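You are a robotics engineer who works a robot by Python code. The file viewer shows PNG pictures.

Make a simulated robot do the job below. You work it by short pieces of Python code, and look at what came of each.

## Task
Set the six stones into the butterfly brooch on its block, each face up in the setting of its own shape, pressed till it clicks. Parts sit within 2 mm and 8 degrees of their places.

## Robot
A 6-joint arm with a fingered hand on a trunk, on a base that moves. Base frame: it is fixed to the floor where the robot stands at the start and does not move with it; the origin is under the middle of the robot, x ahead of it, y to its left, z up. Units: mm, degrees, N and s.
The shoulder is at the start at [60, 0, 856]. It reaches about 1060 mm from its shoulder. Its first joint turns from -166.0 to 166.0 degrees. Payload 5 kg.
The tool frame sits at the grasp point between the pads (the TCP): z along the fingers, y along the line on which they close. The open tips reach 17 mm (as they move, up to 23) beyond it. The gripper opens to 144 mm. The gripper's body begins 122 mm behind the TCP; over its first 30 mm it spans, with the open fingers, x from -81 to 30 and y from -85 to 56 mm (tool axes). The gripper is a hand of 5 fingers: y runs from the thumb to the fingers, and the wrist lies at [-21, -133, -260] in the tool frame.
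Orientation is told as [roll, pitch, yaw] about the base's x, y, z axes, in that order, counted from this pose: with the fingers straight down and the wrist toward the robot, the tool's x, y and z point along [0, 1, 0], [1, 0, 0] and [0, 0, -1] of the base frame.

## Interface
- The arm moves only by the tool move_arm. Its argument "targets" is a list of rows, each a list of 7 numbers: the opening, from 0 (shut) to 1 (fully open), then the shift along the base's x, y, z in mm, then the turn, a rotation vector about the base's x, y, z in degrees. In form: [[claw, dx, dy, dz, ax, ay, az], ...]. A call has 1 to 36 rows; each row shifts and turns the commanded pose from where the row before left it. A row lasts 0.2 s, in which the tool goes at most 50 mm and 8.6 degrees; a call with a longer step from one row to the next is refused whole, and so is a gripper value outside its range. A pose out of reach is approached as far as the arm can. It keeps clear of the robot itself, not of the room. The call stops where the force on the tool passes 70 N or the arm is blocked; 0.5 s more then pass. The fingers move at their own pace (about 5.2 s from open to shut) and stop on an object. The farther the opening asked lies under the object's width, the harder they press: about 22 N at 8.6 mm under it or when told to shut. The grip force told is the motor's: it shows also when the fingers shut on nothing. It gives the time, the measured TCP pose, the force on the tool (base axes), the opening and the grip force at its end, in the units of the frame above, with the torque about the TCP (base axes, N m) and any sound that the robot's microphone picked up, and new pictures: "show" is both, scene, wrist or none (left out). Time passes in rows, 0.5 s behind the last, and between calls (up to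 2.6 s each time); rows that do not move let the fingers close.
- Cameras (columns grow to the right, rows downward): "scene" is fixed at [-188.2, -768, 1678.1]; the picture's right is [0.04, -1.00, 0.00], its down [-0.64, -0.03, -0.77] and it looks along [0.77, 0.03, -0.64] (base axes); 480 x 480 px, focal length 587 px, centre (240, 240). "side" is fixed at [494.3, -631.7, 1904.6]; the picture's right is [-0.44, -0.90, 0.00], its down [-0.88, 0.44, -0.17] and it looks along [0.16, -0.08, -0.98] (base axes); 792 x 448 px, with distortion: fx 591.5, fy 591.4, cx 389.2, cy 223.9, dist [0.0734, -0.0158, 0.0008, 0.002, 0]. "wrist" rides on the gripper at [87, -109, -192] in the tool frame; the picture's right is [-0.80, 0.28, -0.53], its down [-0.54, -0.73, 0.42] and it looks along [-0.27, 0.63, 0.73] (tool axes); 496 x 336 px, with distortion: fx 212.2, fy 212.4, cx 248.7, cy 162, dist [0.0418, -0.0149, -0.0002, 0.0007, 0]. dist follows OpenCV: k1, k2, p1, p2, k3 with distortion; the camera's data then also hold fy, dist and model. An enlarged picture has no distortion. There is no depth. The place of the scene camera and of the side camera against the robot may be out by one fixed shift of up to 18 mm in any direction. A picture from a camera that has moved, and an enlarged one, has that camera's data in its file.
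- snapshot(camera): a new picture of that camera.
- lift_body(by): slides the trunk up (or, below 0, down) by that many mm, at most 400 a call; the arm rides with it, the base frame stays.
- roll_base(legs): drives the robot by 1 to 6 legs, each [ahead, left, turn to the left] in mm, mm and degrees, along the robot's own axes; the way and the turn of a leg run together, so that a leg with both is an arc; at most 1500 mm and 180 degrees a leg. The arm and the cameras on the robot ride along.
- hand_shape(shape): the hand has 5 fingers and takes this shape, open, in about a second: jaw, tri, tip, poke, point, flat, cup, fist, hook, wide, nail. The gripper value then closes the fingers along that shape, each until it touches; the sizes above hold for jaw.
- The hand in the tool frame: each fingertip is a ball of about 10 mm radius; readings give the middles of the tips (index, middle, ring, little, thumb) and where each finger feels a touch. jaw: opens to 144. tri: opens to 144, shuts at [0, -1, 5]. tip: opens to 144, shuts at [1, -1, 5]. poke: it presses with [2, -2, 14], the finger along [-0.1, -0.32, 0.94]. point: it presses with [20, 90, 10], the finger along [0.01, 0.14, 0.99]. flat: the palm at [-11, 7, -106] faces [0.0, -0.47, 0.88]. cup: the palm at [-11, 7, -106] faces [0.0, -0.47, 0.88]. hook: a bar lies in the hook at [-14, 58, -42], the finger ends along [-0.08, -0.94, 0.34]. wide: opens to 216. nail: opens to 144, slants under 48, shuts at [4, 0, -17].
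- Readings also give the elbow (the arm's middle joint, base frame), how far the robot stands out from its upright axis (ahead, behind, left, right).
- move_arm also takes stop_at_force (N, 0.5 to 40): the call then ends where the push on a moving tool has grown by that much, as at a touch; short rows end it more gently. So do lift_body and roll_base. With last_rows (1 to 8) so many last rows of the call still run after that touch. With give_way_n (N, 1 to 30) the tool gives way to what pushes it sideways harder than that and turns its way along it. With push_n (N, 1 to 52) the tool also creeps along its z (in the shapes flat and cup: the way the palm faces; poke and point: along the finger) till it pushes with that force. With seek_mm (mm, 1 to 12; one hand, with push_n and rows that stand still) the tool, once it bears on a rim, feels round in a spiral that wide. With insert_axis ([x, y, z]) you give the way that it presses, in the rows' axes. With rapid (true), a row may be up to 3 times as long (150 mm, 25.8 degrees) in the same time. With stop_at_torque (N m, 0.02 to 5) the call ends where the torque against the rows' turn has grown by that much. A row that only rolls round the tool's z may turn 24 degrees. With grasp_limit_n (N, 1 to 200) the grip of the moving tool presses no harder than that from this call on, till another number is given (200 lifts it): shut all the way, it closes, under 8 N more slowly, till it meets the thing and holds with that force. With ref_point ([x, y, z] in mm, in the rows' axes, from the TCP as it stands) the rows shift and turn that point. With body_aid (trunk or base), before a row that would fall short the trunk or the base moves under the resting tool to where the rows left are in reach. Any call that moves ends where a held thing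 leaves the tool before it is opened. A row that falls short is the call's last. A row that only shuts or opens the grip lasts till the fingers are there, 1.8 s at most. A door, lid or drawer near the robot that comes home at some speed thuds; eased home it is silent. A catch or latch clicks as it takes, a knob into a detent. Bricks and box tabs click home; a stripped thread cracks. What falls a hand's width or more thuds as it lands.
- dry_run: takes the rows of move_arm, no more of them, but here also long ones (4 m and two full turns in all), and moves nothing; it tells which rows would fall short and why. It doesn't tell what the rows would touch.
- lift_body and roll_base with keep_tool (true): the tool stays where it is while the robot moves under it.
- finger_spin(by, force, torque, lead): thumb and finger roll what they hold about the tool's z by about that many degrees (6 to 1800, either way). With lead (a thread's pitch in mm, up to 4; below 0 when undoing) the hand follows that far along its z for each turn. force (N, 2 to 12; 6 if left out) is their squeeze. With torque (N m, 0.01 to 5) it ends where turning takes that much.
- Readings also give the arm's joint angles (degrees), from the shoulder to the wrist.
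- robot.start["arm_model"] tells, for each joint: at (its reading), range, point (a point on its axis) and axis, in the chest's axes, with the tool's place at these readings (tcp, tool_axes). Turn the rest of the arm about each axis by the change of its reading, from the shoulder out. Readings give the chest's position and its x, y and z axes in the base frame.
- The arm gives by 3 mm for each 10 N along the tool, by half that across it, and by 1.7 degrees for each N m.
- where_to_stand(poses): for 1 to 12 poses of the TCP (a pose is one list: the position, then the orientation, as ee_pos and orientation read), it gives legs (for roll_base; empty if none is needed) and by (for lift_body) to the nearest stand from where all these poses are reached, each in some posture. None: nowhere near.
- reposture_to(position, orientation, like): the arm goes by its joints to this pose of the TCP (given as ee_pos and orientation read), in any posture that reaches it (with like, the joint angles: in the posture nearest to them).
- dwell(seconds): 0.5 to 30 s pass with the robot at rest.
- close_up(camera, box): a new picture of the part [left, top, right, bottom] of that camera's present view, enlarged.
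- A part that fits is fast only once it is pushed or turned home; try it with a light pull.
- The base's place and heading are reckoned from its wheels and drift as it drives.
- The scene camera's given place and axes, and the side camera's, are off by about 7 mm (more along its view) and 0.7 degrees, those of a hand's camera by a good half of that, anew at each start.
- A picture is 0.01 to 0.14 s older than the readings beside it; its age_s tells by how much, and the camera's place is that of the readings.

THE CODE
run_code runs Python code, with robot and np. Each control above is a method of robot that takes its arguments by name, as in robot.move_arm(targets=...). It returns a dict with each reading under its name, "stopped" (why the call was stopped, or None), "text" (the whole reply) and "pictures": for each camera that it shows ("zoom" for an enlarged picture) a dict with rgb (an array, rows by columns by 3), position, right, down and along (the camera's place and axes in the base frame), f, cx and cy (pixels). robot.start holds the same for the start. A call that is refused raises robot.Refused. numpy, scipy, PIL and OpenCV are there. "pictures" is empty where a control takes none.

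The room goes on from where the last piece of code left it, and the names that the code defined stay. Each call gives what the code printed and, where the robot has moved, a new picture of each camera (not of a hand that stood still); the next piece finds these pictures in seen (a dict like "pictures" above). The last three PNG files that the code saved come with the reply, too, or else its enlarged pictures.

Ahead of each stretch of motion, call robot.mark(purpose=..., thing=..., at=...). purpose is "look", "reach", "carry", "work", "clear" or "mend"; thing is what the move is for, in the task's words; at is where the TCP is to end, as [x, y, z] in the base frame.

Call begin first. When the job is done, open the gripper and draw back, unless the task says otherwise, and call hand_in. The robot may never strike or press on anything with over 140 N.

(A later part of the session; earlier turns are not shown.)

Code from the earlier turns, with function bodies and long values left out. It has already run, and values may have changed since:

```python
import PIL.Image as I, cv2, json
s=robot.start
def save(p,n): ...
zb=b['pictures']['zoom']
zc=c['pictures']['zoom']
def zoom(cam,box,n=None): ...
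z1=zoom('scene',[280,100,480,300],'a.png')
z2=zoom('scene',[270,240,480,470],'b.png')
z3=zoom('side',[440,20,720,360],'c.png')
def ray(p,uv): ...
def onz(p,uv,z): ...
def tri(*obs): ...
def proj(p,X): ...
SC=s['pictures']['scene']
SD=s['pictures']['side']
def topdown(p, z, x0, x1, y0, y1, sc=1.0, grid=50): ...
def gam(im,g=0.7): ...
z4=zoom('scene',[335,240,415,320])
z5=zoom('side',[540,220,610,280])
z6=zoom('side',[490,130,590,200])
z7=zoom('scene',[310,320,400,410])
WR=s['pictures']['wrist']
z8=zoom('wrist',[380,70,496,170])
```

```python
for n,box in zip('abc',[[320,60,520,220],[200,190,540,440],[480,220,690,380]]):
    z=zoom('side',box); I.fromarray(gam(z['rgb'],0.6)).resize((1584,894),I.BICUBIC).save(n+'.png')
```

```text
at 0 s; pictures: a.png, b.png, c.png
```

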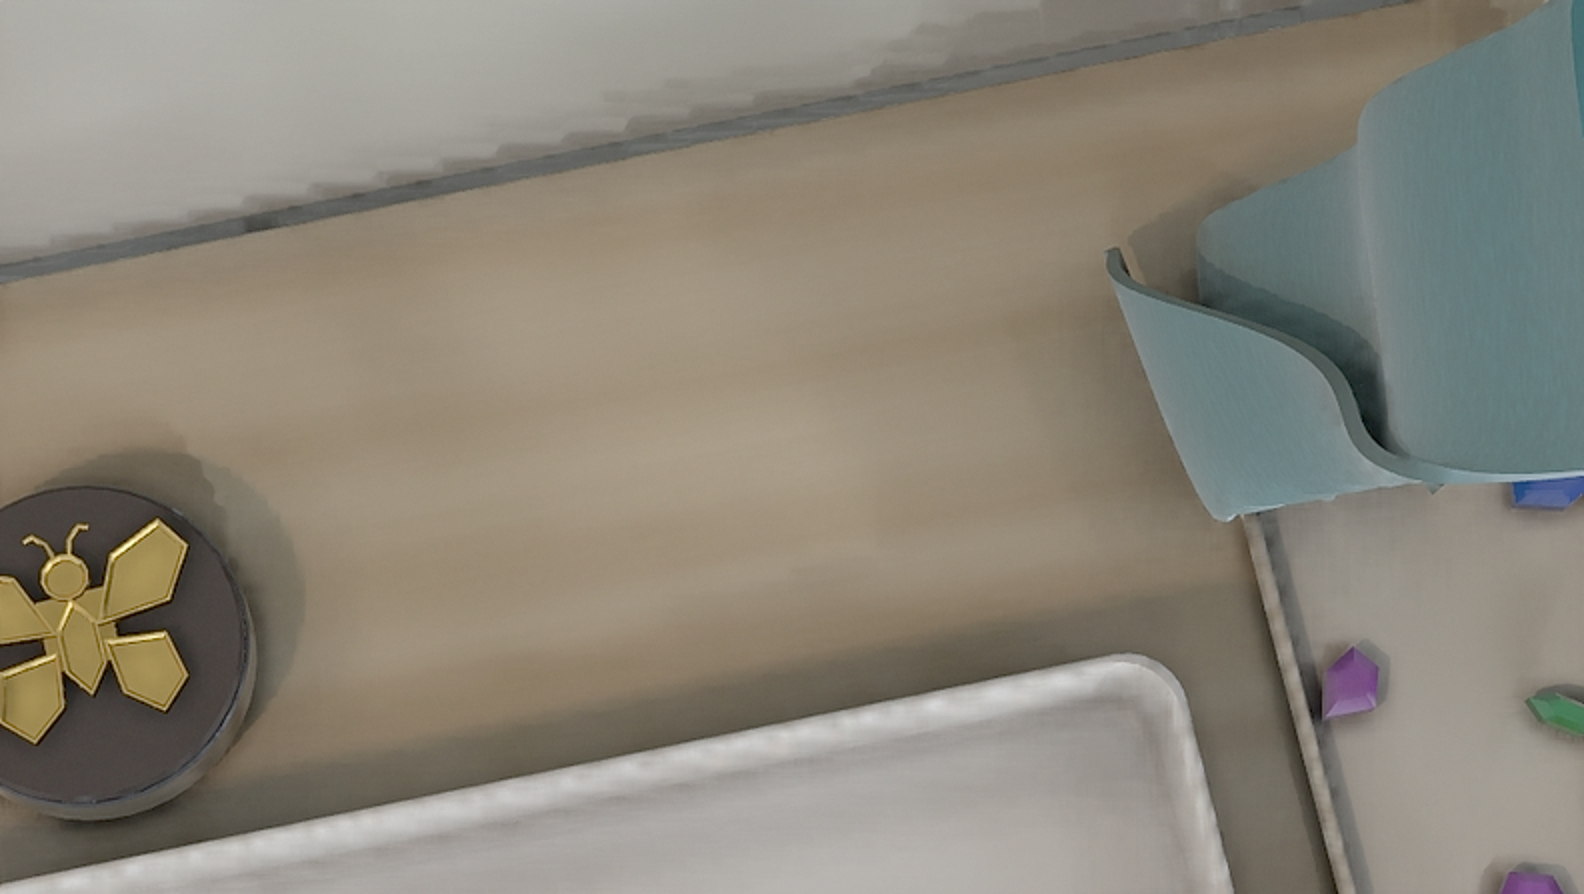

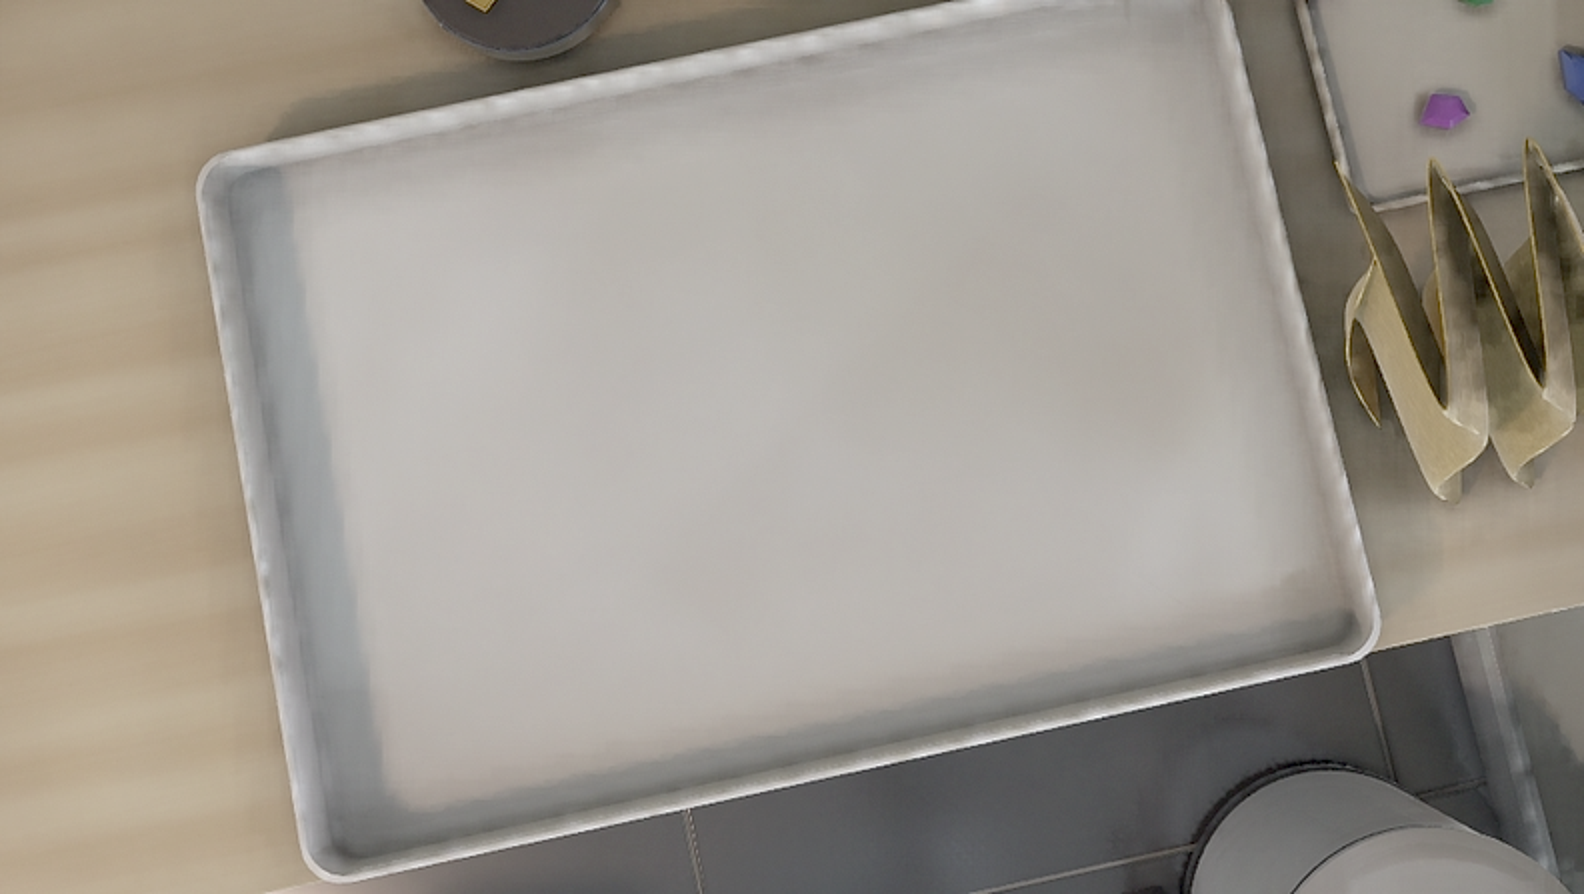

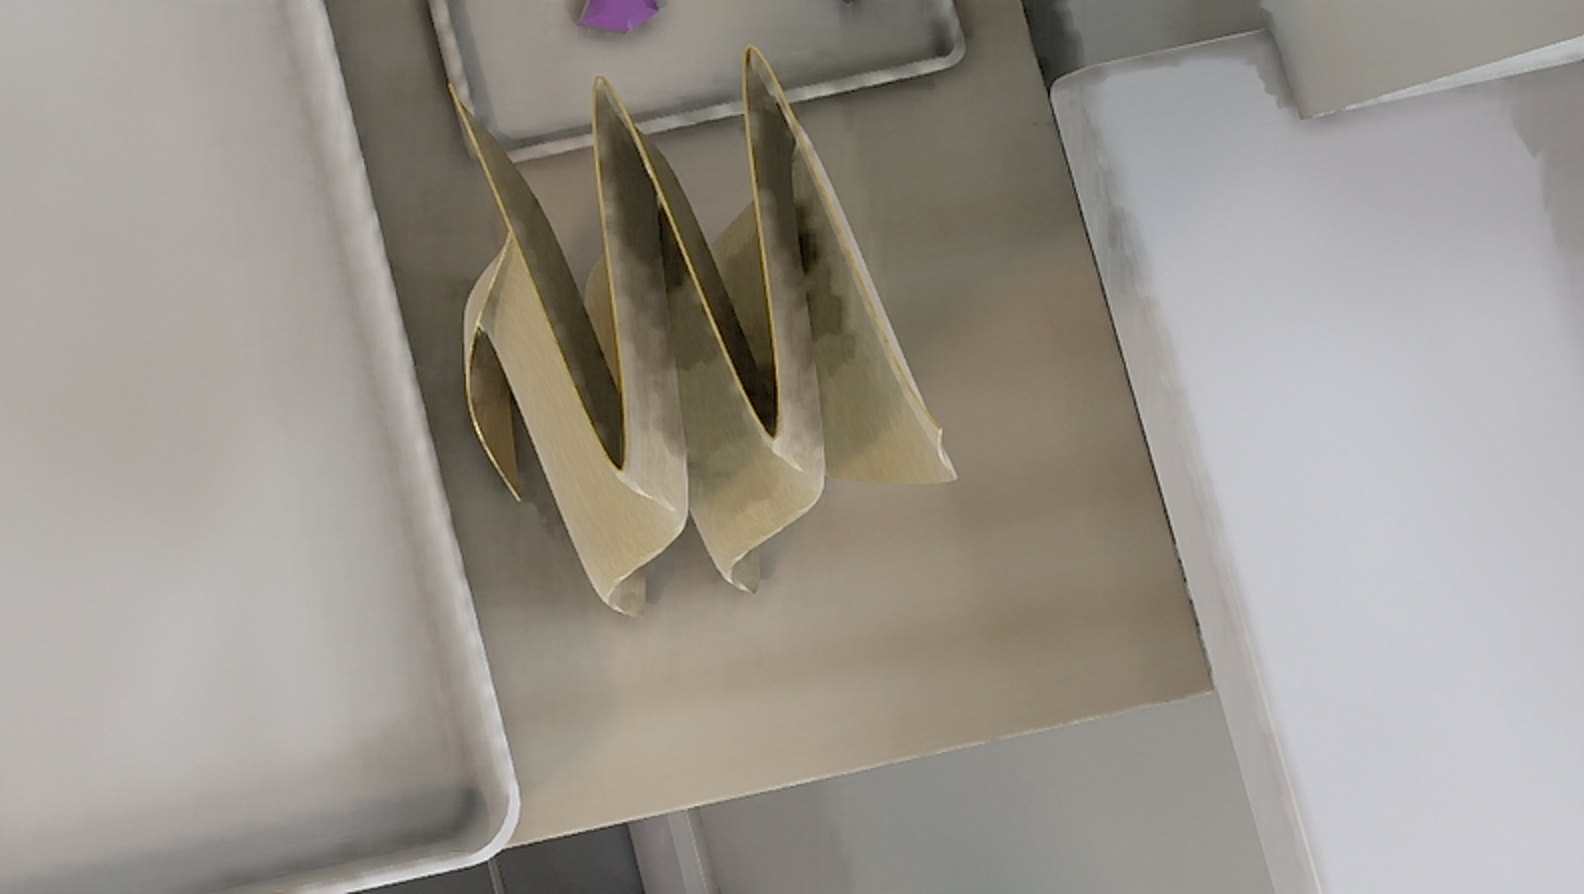

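```python
def zavg(cam,box,n=3):
    zs=[zoom(cam,box) for i in range(n)]
    z=dict(zs[0]); z['rgb']=np.mean([q['rgb'] for q in zs],0); return z
def zat(cam,X,half=None,n=1):
    P={'side':SD,'scene':SC}[cam]
    u,v=proj(P,X)[0]
    if cam=='side': hw,hh=(66,37.3) if half is None else (half*792/448,half)
    else: hw=hh=40 if half is None else half
    W,H=(792,448) if cam=='side' else (480,480)
    u=min(max(u,hw),W-hw);v=min(max(v,hh),H-hh)
    return zavg(cam,[float(u-hw),float(v-hh),float(u+hw),float(v+hh)],n)
BS=zat('side',[841,-598,803],n=4);BC=zat('scene',[841,-598,803],n=4)
print(BS['f'],BC['f'])
I.fromarray(gam(topdown(BS,803,795,895,-650,-545,10,10),0.7)).save('a.png')
I.fromarray(gam(topdown(BC,803,795,895,-655,-550,10,10),0.7)).save('b.png')
I.fromarray(gam(BC['rgb'],0.7)).resize((1200,1200),I.BICUBIC).save('c.png')
```

```text
3548.5 3523.2
at 0 s; pictures: a.png, b.png, c.png
```

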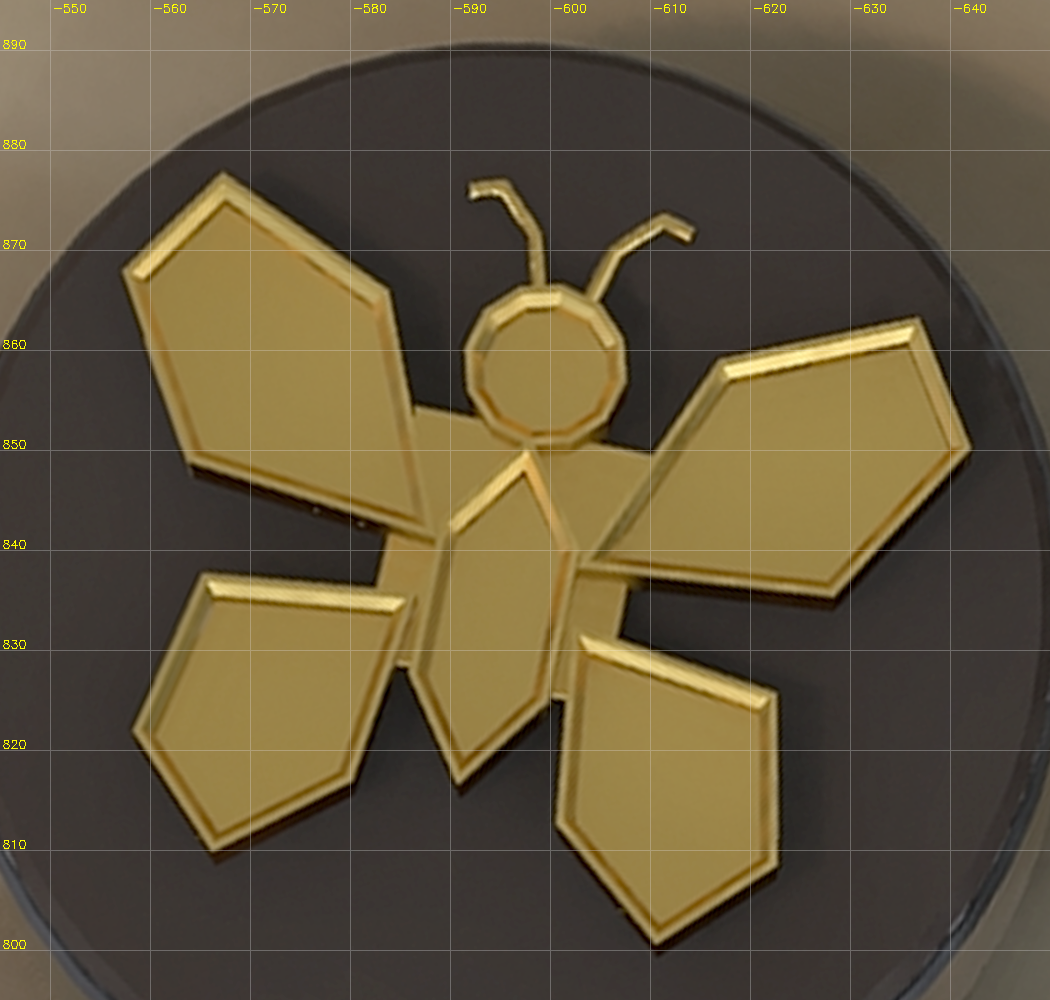

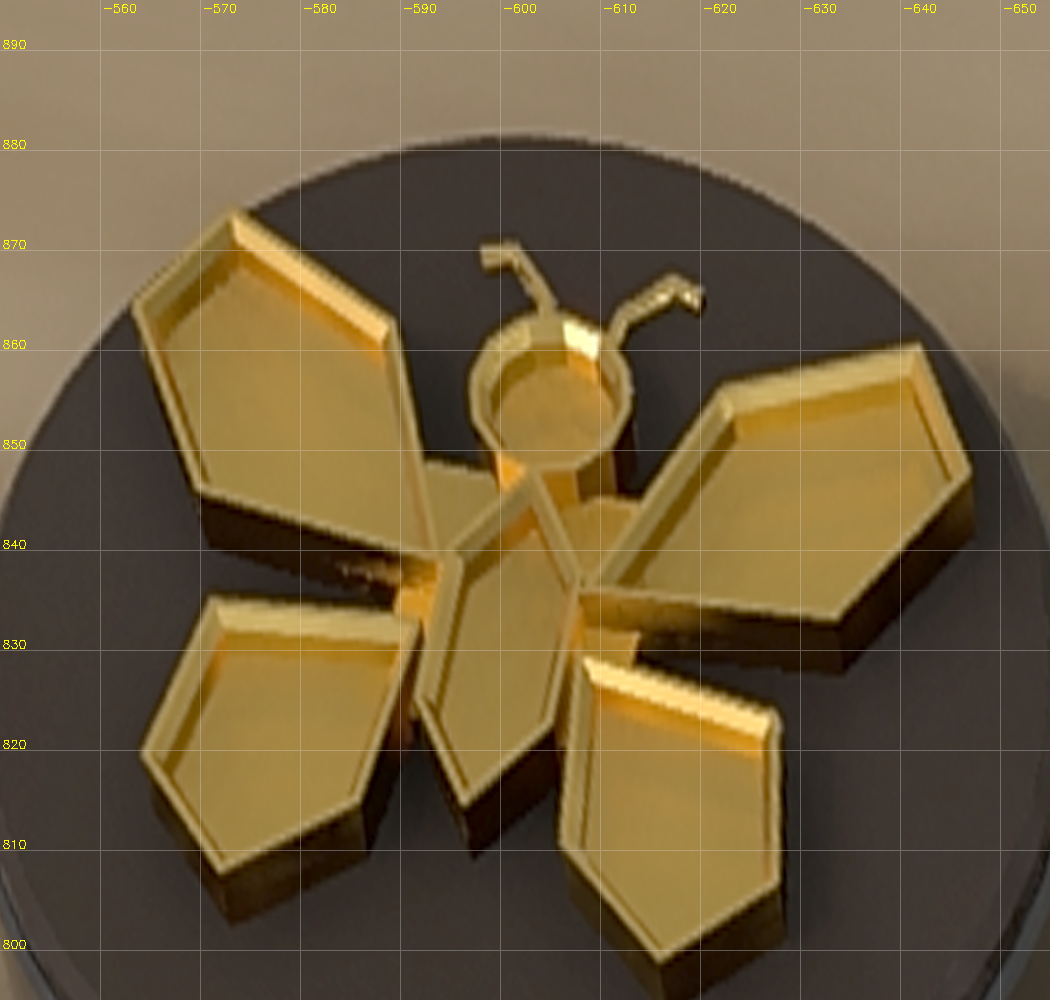

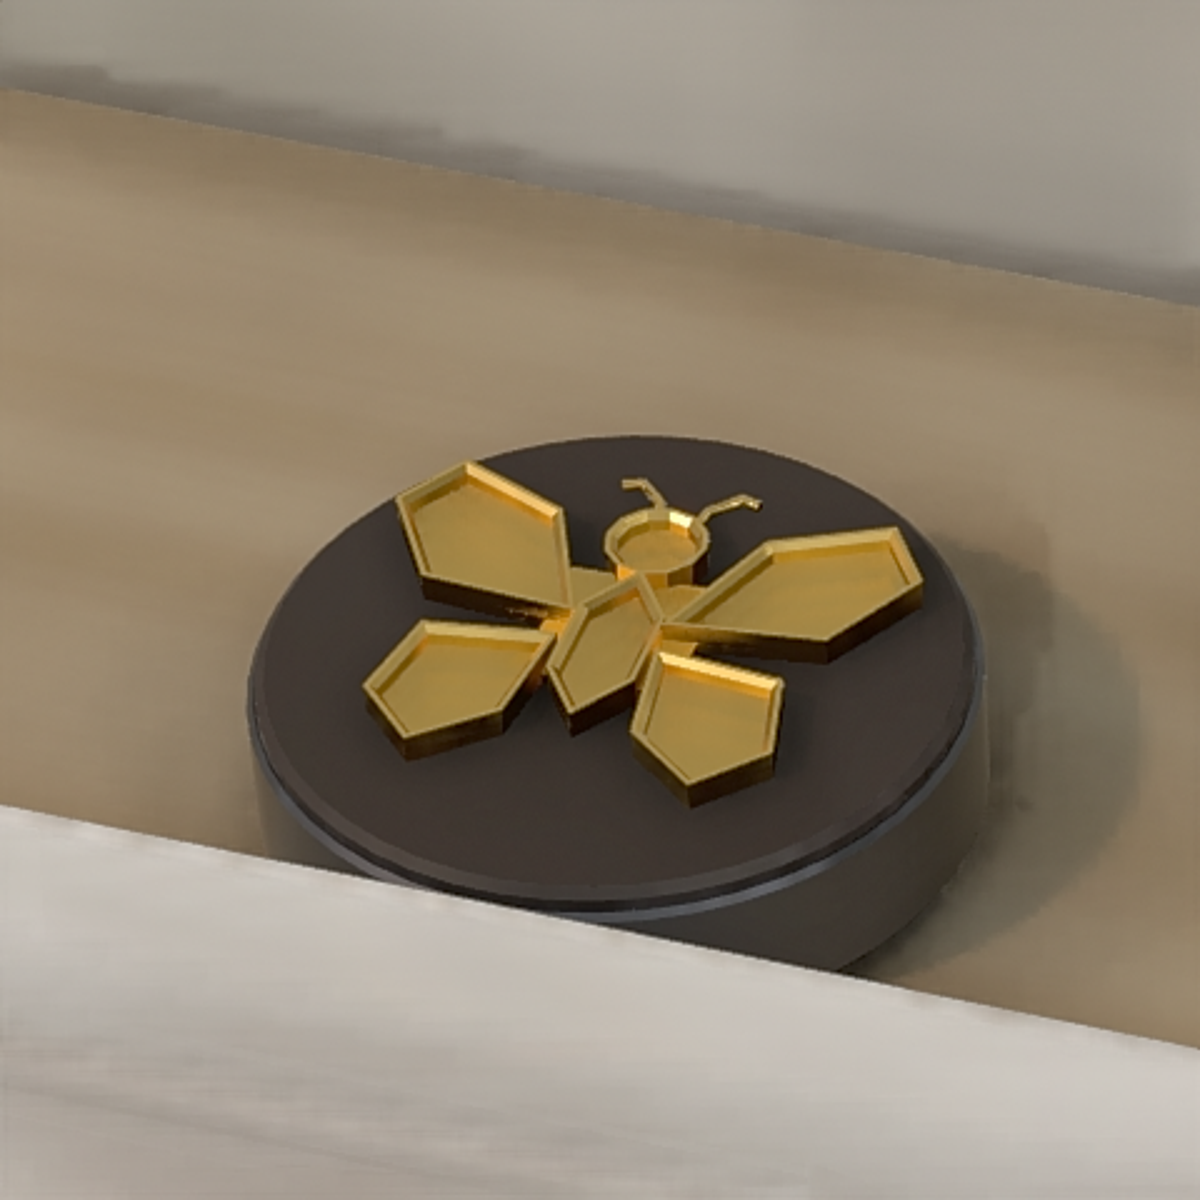

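```python
ST0={'blue1':(521,-1078),'purple1':(539,-1001),'green':(591,-1046),'purple2':(633,-982),'blue2':(668,-1085)}
ZS={};ZC={}
ims=[];ims2=[];ims3=[]
for k,(x,y) in ST0.items():
    ZS[k]=zat('side',[x,y,782],n=4);ZC[k]=zat('scene',[x,y,782],n=4)
    ims.append(gam(topdown(ZS[k],782,x-25,x+25,y-25,y+25,10,10),0.55))
    ims2.append(gam(topdown(ZC[k],782,x-25,x+25,y-25,y+25,10,10),0.55))
def grid(ims,nc=3):
    ims=list(ims)
    while len(ims)%nc: ims.append(np.zeros_like(ims[0]))
    return np.vstack([np.hstack(ims[i:i+nc]) for i in range(0,len(ims),nc)])
I.fromarray(grid(ims)).save('a.png');I.fromarray(grid(ims2)).save('b.png')
```

```text
at 0 s; pictures: a.png, b.png
```

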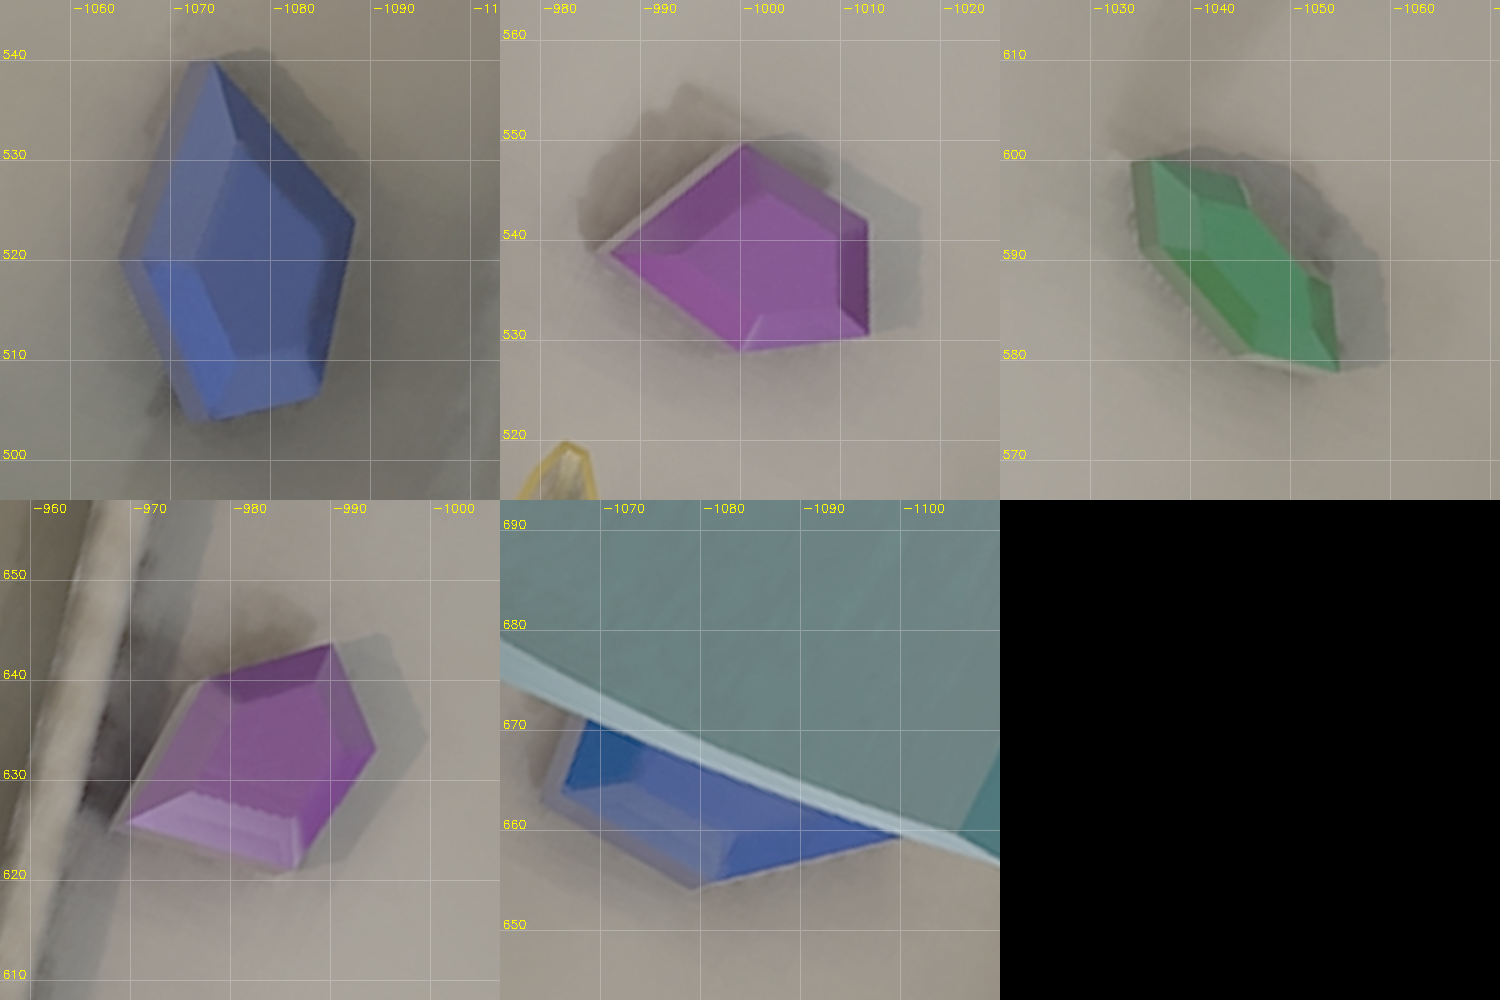

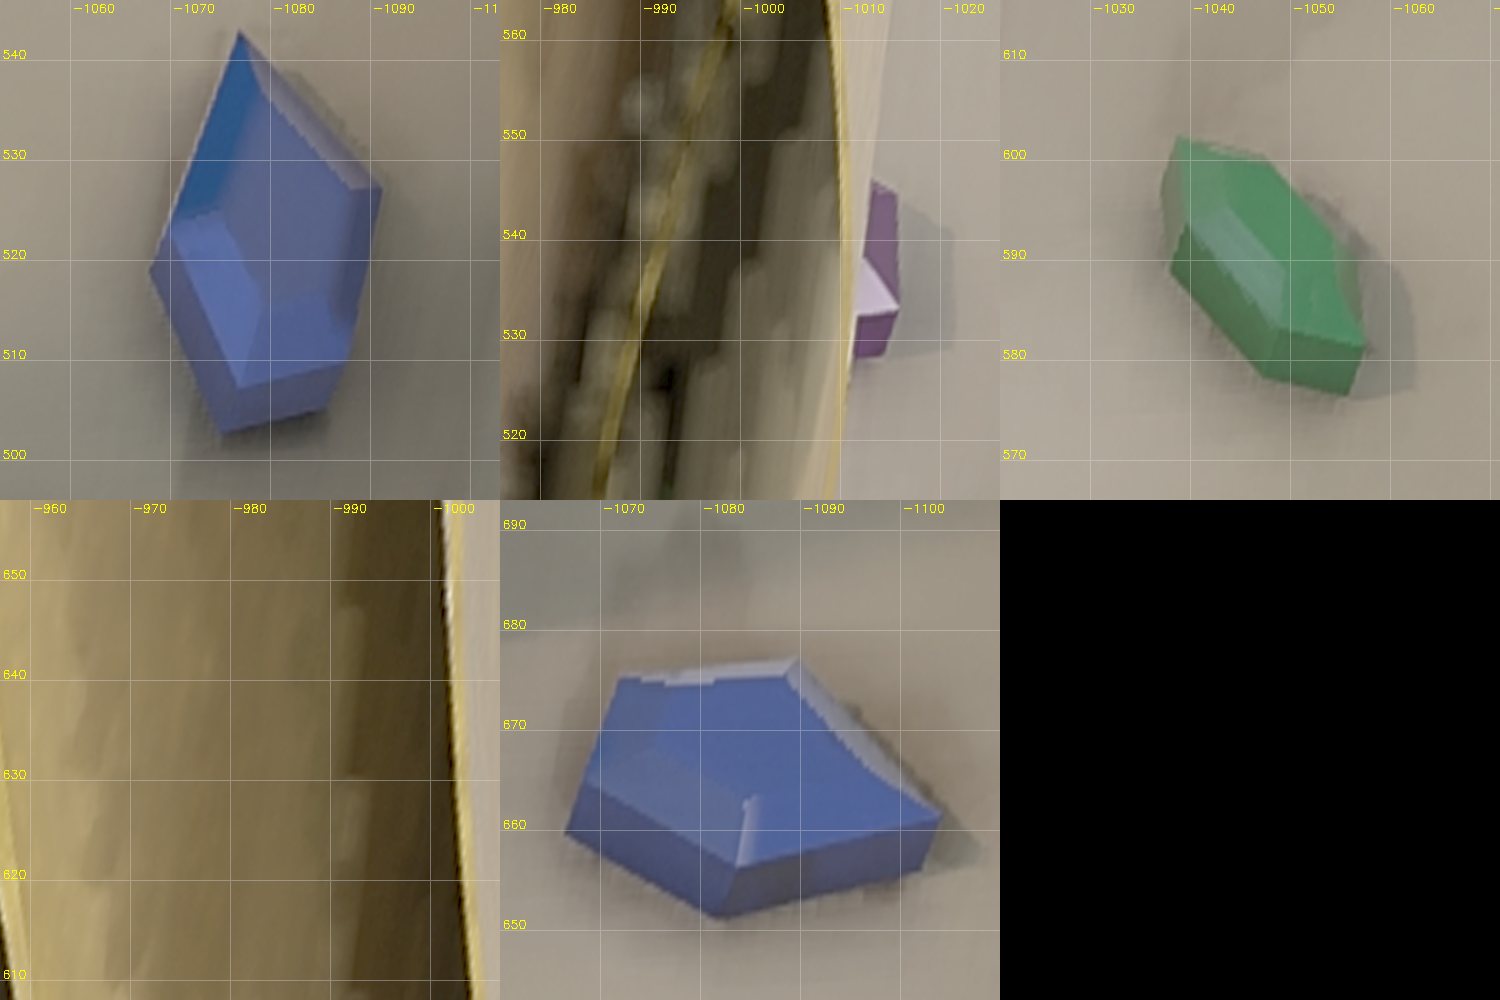

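```python
from scipy.optimize import least_squares
from scipy.spatial.transform import Rotation as Ro
def px2(pts,x1,y1,c0=0,r0=0,sc=10): return np.array([[x1-(r-r0)/sc,y1-(c-c0)/sc] for c,r in pts])
def ccw(P):
    a=np.sum(P[:,0]*np.roll(P[:,1],-1)-P[:,1]*np.roll(P[:,0],-1))
    return P if a>0 else np.vstack([P[:1],P[:0:-1]])
def cen(P):
    x,y=P.T;x2,y2=np.roll(x,-1),np.roll(y,-1);c=x*y2-x2*y
    return np.array([((x+x2)*c).sum(),((y+y2)*c).sum()])/(3*c.sum())
def offs(P,d):
    E=np.roll(P,-1,0)-P;N=np.stack([E[:,1],-E[:,0]],1);N/=np.linalg.norm(N,axis=1)[:,None]
    N0=np.roll(N,1,0);return P+d*(N+N0)/(1+(N*N0).sum(1))[:,None]
def R2(a): a=np.radians(a);return np.array([[np.cos(a),-np.sin(a)],[np.sin(a),np.cos(a)]])
SP={'blue1':px2([(213,60),(355,219),(320,395),(214,419),(142,259)],546,-1053),
'purple1':px2([(610,254),(745,144),(868,221),(869,334),(742,351)],564,-976,500),
'green':px2([(1152,158),(1239,178),(1331,282),(1340,371),(1253,350),(1160,247)],616,-1021,1000),
'purple2':px2([(128,822),(206,679),(332,643),(375,749),(297,869)],658,-957,0,500),
'blue2':px2([(942,816),(798,657),(621,677),(583,780),(738,866)],693,-1060,500,500)+[-1.4,2.2]}
SP={k:ccw(v) for k,v in SP.items()}
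SE={'UL':[(436,541),(388,289),(223,172),(122,270),(187,463)],'UR':[(578,570),(720,360),(919,318),(971,449),(835,597)],
'LL':[(416,591),(202,573),(133,731),(213,851),(353,781)],'LR':[(577,625),(777,691),(777,866),(656,944),(556,823)],
'body':[(530,440),(578,548),(549,703),(458,785),(408,675),(440,522)]}
SE={k:ccw(px2(v,895,-545)) for k,v in SE.items()}
np.set_printoptions(precision=2)
for k,P in SP.items():
    c=cen(P);E=np.roll(P,-1,0)-P
    print(k,'centre',c,'edges',np.linalg.norm(E,axis=1),'normals',np.degrees(np.arctan2(-E[:,0],E[:,1])))
    for j,Q in SE.items():
        if len(Q)!=len(P): continue
        best=min((least_squares(lambda q:((offs(P-c,q[3])@R2(q[2]).T+q[:2])-Q).ravel(),[*cen(Q),a,2]) for a in(-120,0,120)),key=lambda r:r.cost)
        rms=np.sqrt(2*best.cost/len(P))
        if rms<2.5: print('   ',j,best.x,round(rms,2))
```

```text
blue1 centre [  520.26 -1077.81] edges [21.13 17.55 10.87 17.94 21.32] normals [  70.36  114.23 -167.24 -101.25  -48.23]
    UL [ 859.26 -572.77 -149.5     2.17] 0.11
    UR [ 848.72 -624.3   107.28    2.06] 1.15
    LR [ 817.24 -611.39   18.     -0.06] 2.33
purple1 centre [  538.34 -1001.87] edges [16.38 12.81 11.3  14.51 17.41] normals [ 143.69 -172.38  -89.49  -32.05   39.17]
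    UL [ 859.3  -572.29 -225.96    4.31] 2.39
    LL [ 824.65 -572.28 -137.47    2.01] 2.49
    LR [ 816.98 -611.85  -58.24    2.11] 0.25
green centre [  589.58 -1045.57] edges [ 8.94 13.88  8.95  8.95 13.89  8.93] normals [ 95.14 132.08 166.43 -84.23 -48.5  -12.95]
    body [ 833.81 -594.39  -52.92    1.99] 0.27
purple2 centre [ 632.08 -983.17] edges [17.54 14.31 11.44 13.1  16.29] normals [ 164.46 -123.02  -67.92   15.95   61.39]
    LL [ 825.3  -571.78  190.46    2.1 ] 0.17
blue2 centre [  665.49 -1082.72] edges [21.45 17.81 10.98 17.73 21.  ] normals [ -47.83    6.45   69.75  150.98 -166.23]
    UL [ 859.49 -573.03  -35.21    2.13] 1.33
    UR [ 848.42 -624.46 -138.45    2.07] 0.12
    LL [ 825.39 -572.25   53.83   -0.03] 2.23
at 0 s; pictures: none, as the robot has not moved
```

```python
# table frame
e1=onz(SD,(0,163),775);e2=onz(z3,(515,41),775);print(e1,e2,np.degrees(np.arctan2(*(e1-e2)[[1,0]]))-90)
TH=-14.5
U=np.array([np.cos(np.radians(TH)),np.sin(np.radians(TH)),0]);V=np.array([-U[1],U[0],0]);RT=np.stack([U,V,[0,0,1]],1)
def uv(X): return np.asarray(X)@RT
def xy(Q): return np.asarray(Q,float)@RT.T
print('back edge',uv(e1),uv(e2))
print('front edge',uv(onz(SD,(660,346),775)),uv(onz(SD,(540,370),775)),uv(onz(SC,(0,393),775)))
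print('pedal',uv(tri((SD,(470,441)),(WR,(168,293)))[0]))
print('bin ring',[uv(onz(SD,p,0)) for p in[(482,440),(520,406),(500,412)]],[uv(onz(WR,p,0)) for p in[(166,320),(200,284)]])
print('shelf feet',uv(onz(WR,(66,109),0)),uv(onz(WR,(185,214),0)),'table foot',uv(onz(WR,(210,213),0)))
print('skirting',uv(onz(SD,(555,372),0)),uv(onz(SD,(566,415),0)))
print('sill',uv([451.4,-1074.7,903.5]),uv(onz(SD,(672,227),903)),uv(onz(SD,(678,240),903)),uv(onz(SD,(690,447),903)))
print('corner line',[uv(onz(SD,(610,5),z)) for z in (850,900,950,1000)])
print('corner scene',[uv(onz(SC,(479,205),z)) for z in (850,900,950,1000)])
for k,P in SP.items(): print(k,uv([*cen(P),780]))
for k,P in SE.items(): print(k,uv([*cen(P),803]))
z=zoom('side',[540,0,792,260]); I.fromarray(gam(z['rgb'],0.6)).resize((1584,894),I.BICUBIC).save('a.png');z9=z
z=zoom('scene',[380,170,480,380]); I.fromarray(gam(z['rgb'],0.6)).resize((960,960),I.BICUBIC).save('b.png');z10=z
```

```text
[1112.97 -101.16  775.  ] [  820.42 -1221.3    775.  ] -14.637401346709751
back edge [1102.85  180.73  775.  ] [1100.07 -976.98  775.  ]
front edge [ 506.29 -968.36  775.  ] [ 507.22 -743.92  775.  ] [ 499.03 -183.05  775.  ]
pedal [ 217.74 -683.03 -195.14]
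bin ring [array([ 254.98, -695.02,    0.  ]), array([ 327.34, -832.39,    0.  ]), array([ 322.38, -768.28,    0.  ])] [array([ 111.07, -713.52,    0.  ]), array([ 307.98, -754.98,    0.  ])]
shelf feet [502.59 385.18   0.  ] [ 519.73 -448.44    0.  ] table foot [ 629.65 -558.05    0.  ]
skirting [ 403.56 -963.17    0.  ] [ 274.97 -962.21    0.  ]
sill [ 706.11 -927.45  903.5 ] [ 706.08 -989.99  903.  ] [ 682.75 -993.19  903.  ] [ 364.12 -912.68  903.  ]
corner line [array([ 1145.39, -1022.4 ,   850.  ]), array([1121.28, -997.05,  900.  ]), array([1097.16, -971.71,  950.  ]), array([1073.04, -946.36, 1000.  ])]
corner scene [array([ 1247.09, -1005.81,   850.  ]), array([1172.4 , -992.82,  900.  ]), array([1097.71, -979.83,  950.  ]), array([1023.02, -966.84, 1000.  ])]
blue1 [ 773.55 -913.21  780.  ]
purple1 [ 772.04 -835.17  780.  ]
green [ 832.59 -864.64  780.  ]
purple2 [ 858.12 -793.6   780.  ]
blue2 [ 915.39 -881.61  780.  ]
UL [ 975.13 -339.65  803.  ]
UR [ 977.61 -391.9   803.  ]
LL [ 942.27 -346.99  803.  ]
LR [ 944.19 -387.71  803.  ]
body [ 955.97 -366.69  803.  ]
at 0 s; pictures: a.png, b.png
```

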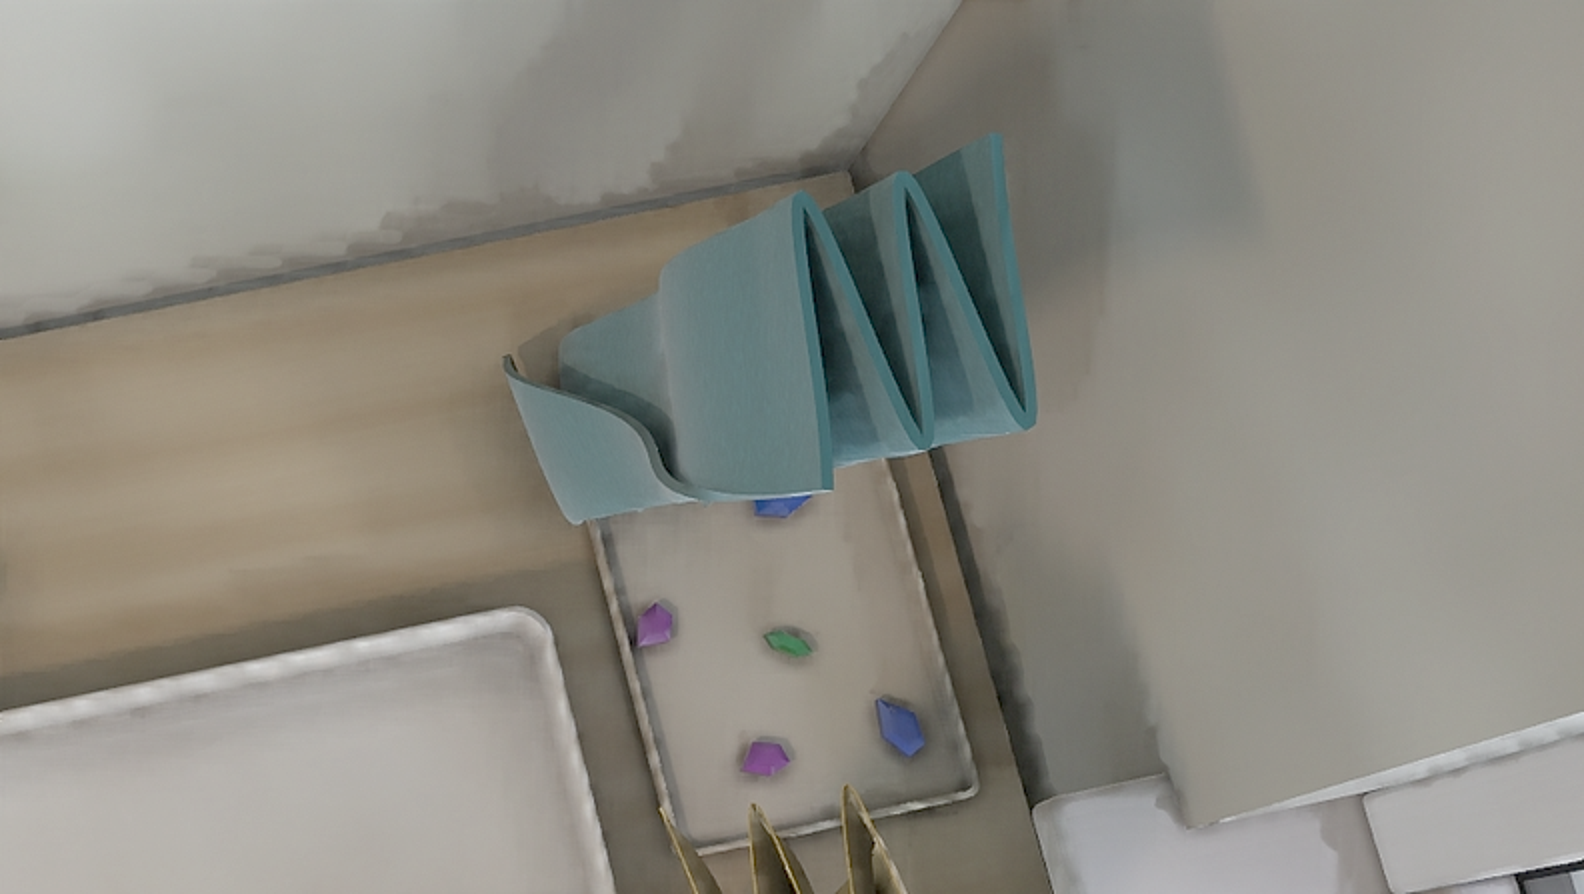

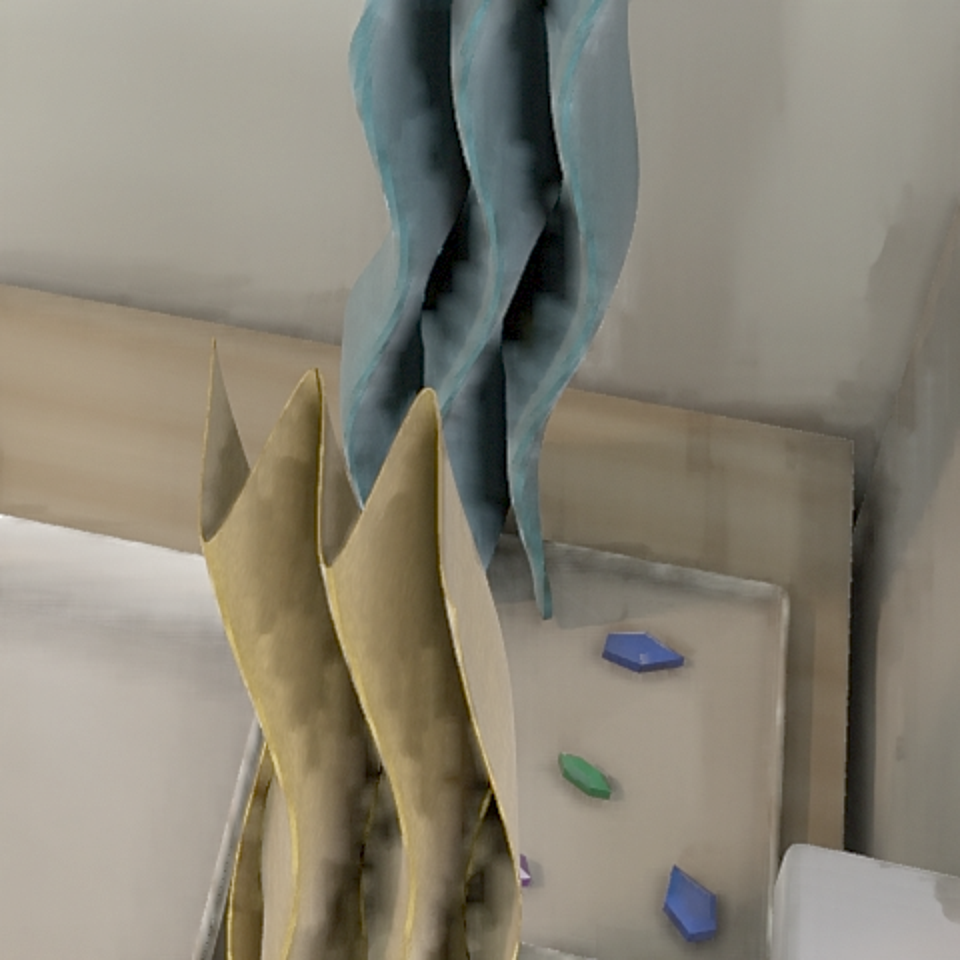

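```python
for a_,b_ in [((482,407),(188,429)),((508,400),(235,439)),((451,373),(160,371)),((513,275),(238,32)),((477,282),(186,22)),((441,282),(139,9)),((478,366),(135,102)),((513,359),(192,114)),((553,358),(246,133))]:
    X,r=tri((z3,a_),(z2,b_));print('yellow',uv(X),r)
for a_,b_ in [((570,28),(358,36)),((533,41),(301,33)),((495,49),(247,26)),((582,138),(320,109)),((541,145),(261,100)),((504,161),(200,96))]:
    X,r=tri((z3,a_),(z1,b_));print('teal',uv(X),r)
def onv(p,q,v):
    o,d=ray(p,q);o=uv(o);d=uv(d);return o+d*(v-o[1])/d[1]
print('teal left edge at v=-742')
for q in [(826,489),(760,494),(700,494),(668,480),(652,440),(625,412),(570,394),(520,378),(506,357)]:
    print(onv(z9,(q[0]/2,q[1]/2),-742), uv(onz(z9,(q[0]/2,q[1]/2),786)))
print('teal right edge at v=-835')
for q in [(547,618),(530,520),(522,450),(550,400),(585,340),(592,270),(575,180),(565,110),(575,40)]:
    print(onv(z10,(q[0]/2,q[1]/2),-838))
print('tray',[uv(onz(zb,q,786)) for q in [(567,350),(300,412),(213,105),(480,47)]],uv(onz(zc,(366,73),786)),uv(onz(zc,(165,38),786)))
```

```text
yellow [ 573.38 -791.37  774.22] [4.6, 4.6]
yellow [ 575.12 -829.37  775.27] [4.1, 4.1]
yellow [ 628.35 -761.03  763.1 ] [2.9, 2.9]
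yellow [ 717.43 -774.93 1077.89] [0.8, 0.8]
yellow [ 718.21 -735.86 1077.09] [1.1, 1.1]
yellow [ 726.45 -698.86 1074.08] [1.0, 1.0]
yellow [ 631.25 -715.8  1069.82] [0.4, 0.4]
yellow [ 631.08 -755.19 1069.25] [1.5, 1.5]
yellow [ 622.9  -794.92 1070.92] [0.0, 0.0]
teal [ 916.31 -833.72 1226.97] [0.8, 0.8]
teal [ 911.16 -796.93 1226.2 ] [0.9, 0.9]
teal [ 910.95 -760.8  1225.91] [0.7, 0.7]
teal [ 811.25 -815.9  1227.1 ] [0.2, 0.2]
teal [ 813.1  -779.18 1225.83] [0.5, 0.5]
teal [ 805.16 -742.12 1226.85] [0.5, 0.5]
teal left edge at v=-742
[ 805.16 -742.   1225.39] [ 914.13 -906.44  786.  ]
[ 824.81 -742.   1159.14] [ 918.96 -869.23  786.  ]
[ 847.79 -742.   1088.23] [ 925.93 -836.1   786.  ]
[ 866.67 -742.   1049.79] [ 937.63 -820.44  786.  ]
[ 887.96 -742.   1041.72] [ 962.42 -817.33  786.  ]
[ 912.02 -742.   1011.98] [ 981.72 -806.35  786.  ]
[ 953.38 -742.    925.76] [ 998.59 -778.29  786.  ]
[ 998.59 -742.    831.02] [1013.77 -752.66  786.  ]
[1019.01 -742.    810.79] [1027.68 -747.76  786.  ]
teal right edge at v=-835
[ 864.74 -838.    839.69]
[1290.53 -838.    503.07]
[1810.02 -838.    104.95]
[1400.77 -838.    510.03]
[1096.55 -838.    808.38]
[1199.35 -838.    774.28]
[1956.97 -838.    290.73]
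[3375.3  -838.   -599.88]
[3858.96 -838.   -788.46]
tray [array([ 730.85, -943.07,  786.  ]), array([ 727.48, -777.66,  786.  ]), array([ 922.12, -772.09,  786.  ]), array([ 924.26, -941.65,  786.  ])] [ 971.97 -943.96  786.  ] [ 967.6  -839.45  786.  ]
at 0 s; pictures: none, as the robot has not moved
```

```python
AM=s['arm_model']
JI=[0,1,3,4,5,6]
Q0=np.array(AM['at'])[JI];JP=np.array(AM['point'])[JI];JA=np.array(AM['axis'])[JI];JA/=np.linalg.norm(JA,axis=1)[:,None];JR=np.array(AM['range'])[JI]
T0=np.array(AM['tcp']);R0=np.array([[0,1,0],[1,0,0],[0,0,-1.]]).T
def fk(q,pts=False):
    R=np.eye(3);t=np.zeros(3);P=[]
    for i in range(6):
        P.append(R@JP[i]+t)
        Ri=Ro.from_rotvec(JA[i]*np.radians(q[i]-Q0[i])).as_matrix()
        t=t+R@(JP[i]-Ri@JP[i]);R=R@Ri
    return (R@T0+t,R@R0,P) if pts else (R@T0+t,R@R0)
def ori2R(o): return Ro.from_euler('xyz',o,degrees=True).as_matrix()@R0
def R2ori(R): return Ro.from_matrix(R@R0.T).as_euler('xyz',degrees=True)
def Rt(phi,roll=0,pitch=0):
    return Ro.from_euler('z',phi+TH,degrees=True).as_matrix()@R0@Ro.from_euler('XY',[pitch,roll],degrees=True).as_matrix()
w1=zoom('wrist',[180,30,320,140]);I.fromarray(gam(w1['rgb'],0.8)).resize((1488,1008),I.BICUBIC).save('a.png')
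w2=zoom('wrist',[110,190,290,336]);I.fromarray(gam(w2['rgb'],0.6)).resize((1488,1008),I.BICUBIC).save('b.png')
print(proj(w1,[[841,-598,801],[793.4,-404.7,813.7],[452.5,-318.6,817.6]])*3)
z11=zoom('side',[440,350,620,448]);I.fromarray(gam(z11['rgb'],0.6)).save('c.png')
```

```text
[[1171.88  474.93]
 [ 850.62  225.34]
 [ 376.18  480.21]]
at 0 s; pictures: a.png, b.png, c.png
```

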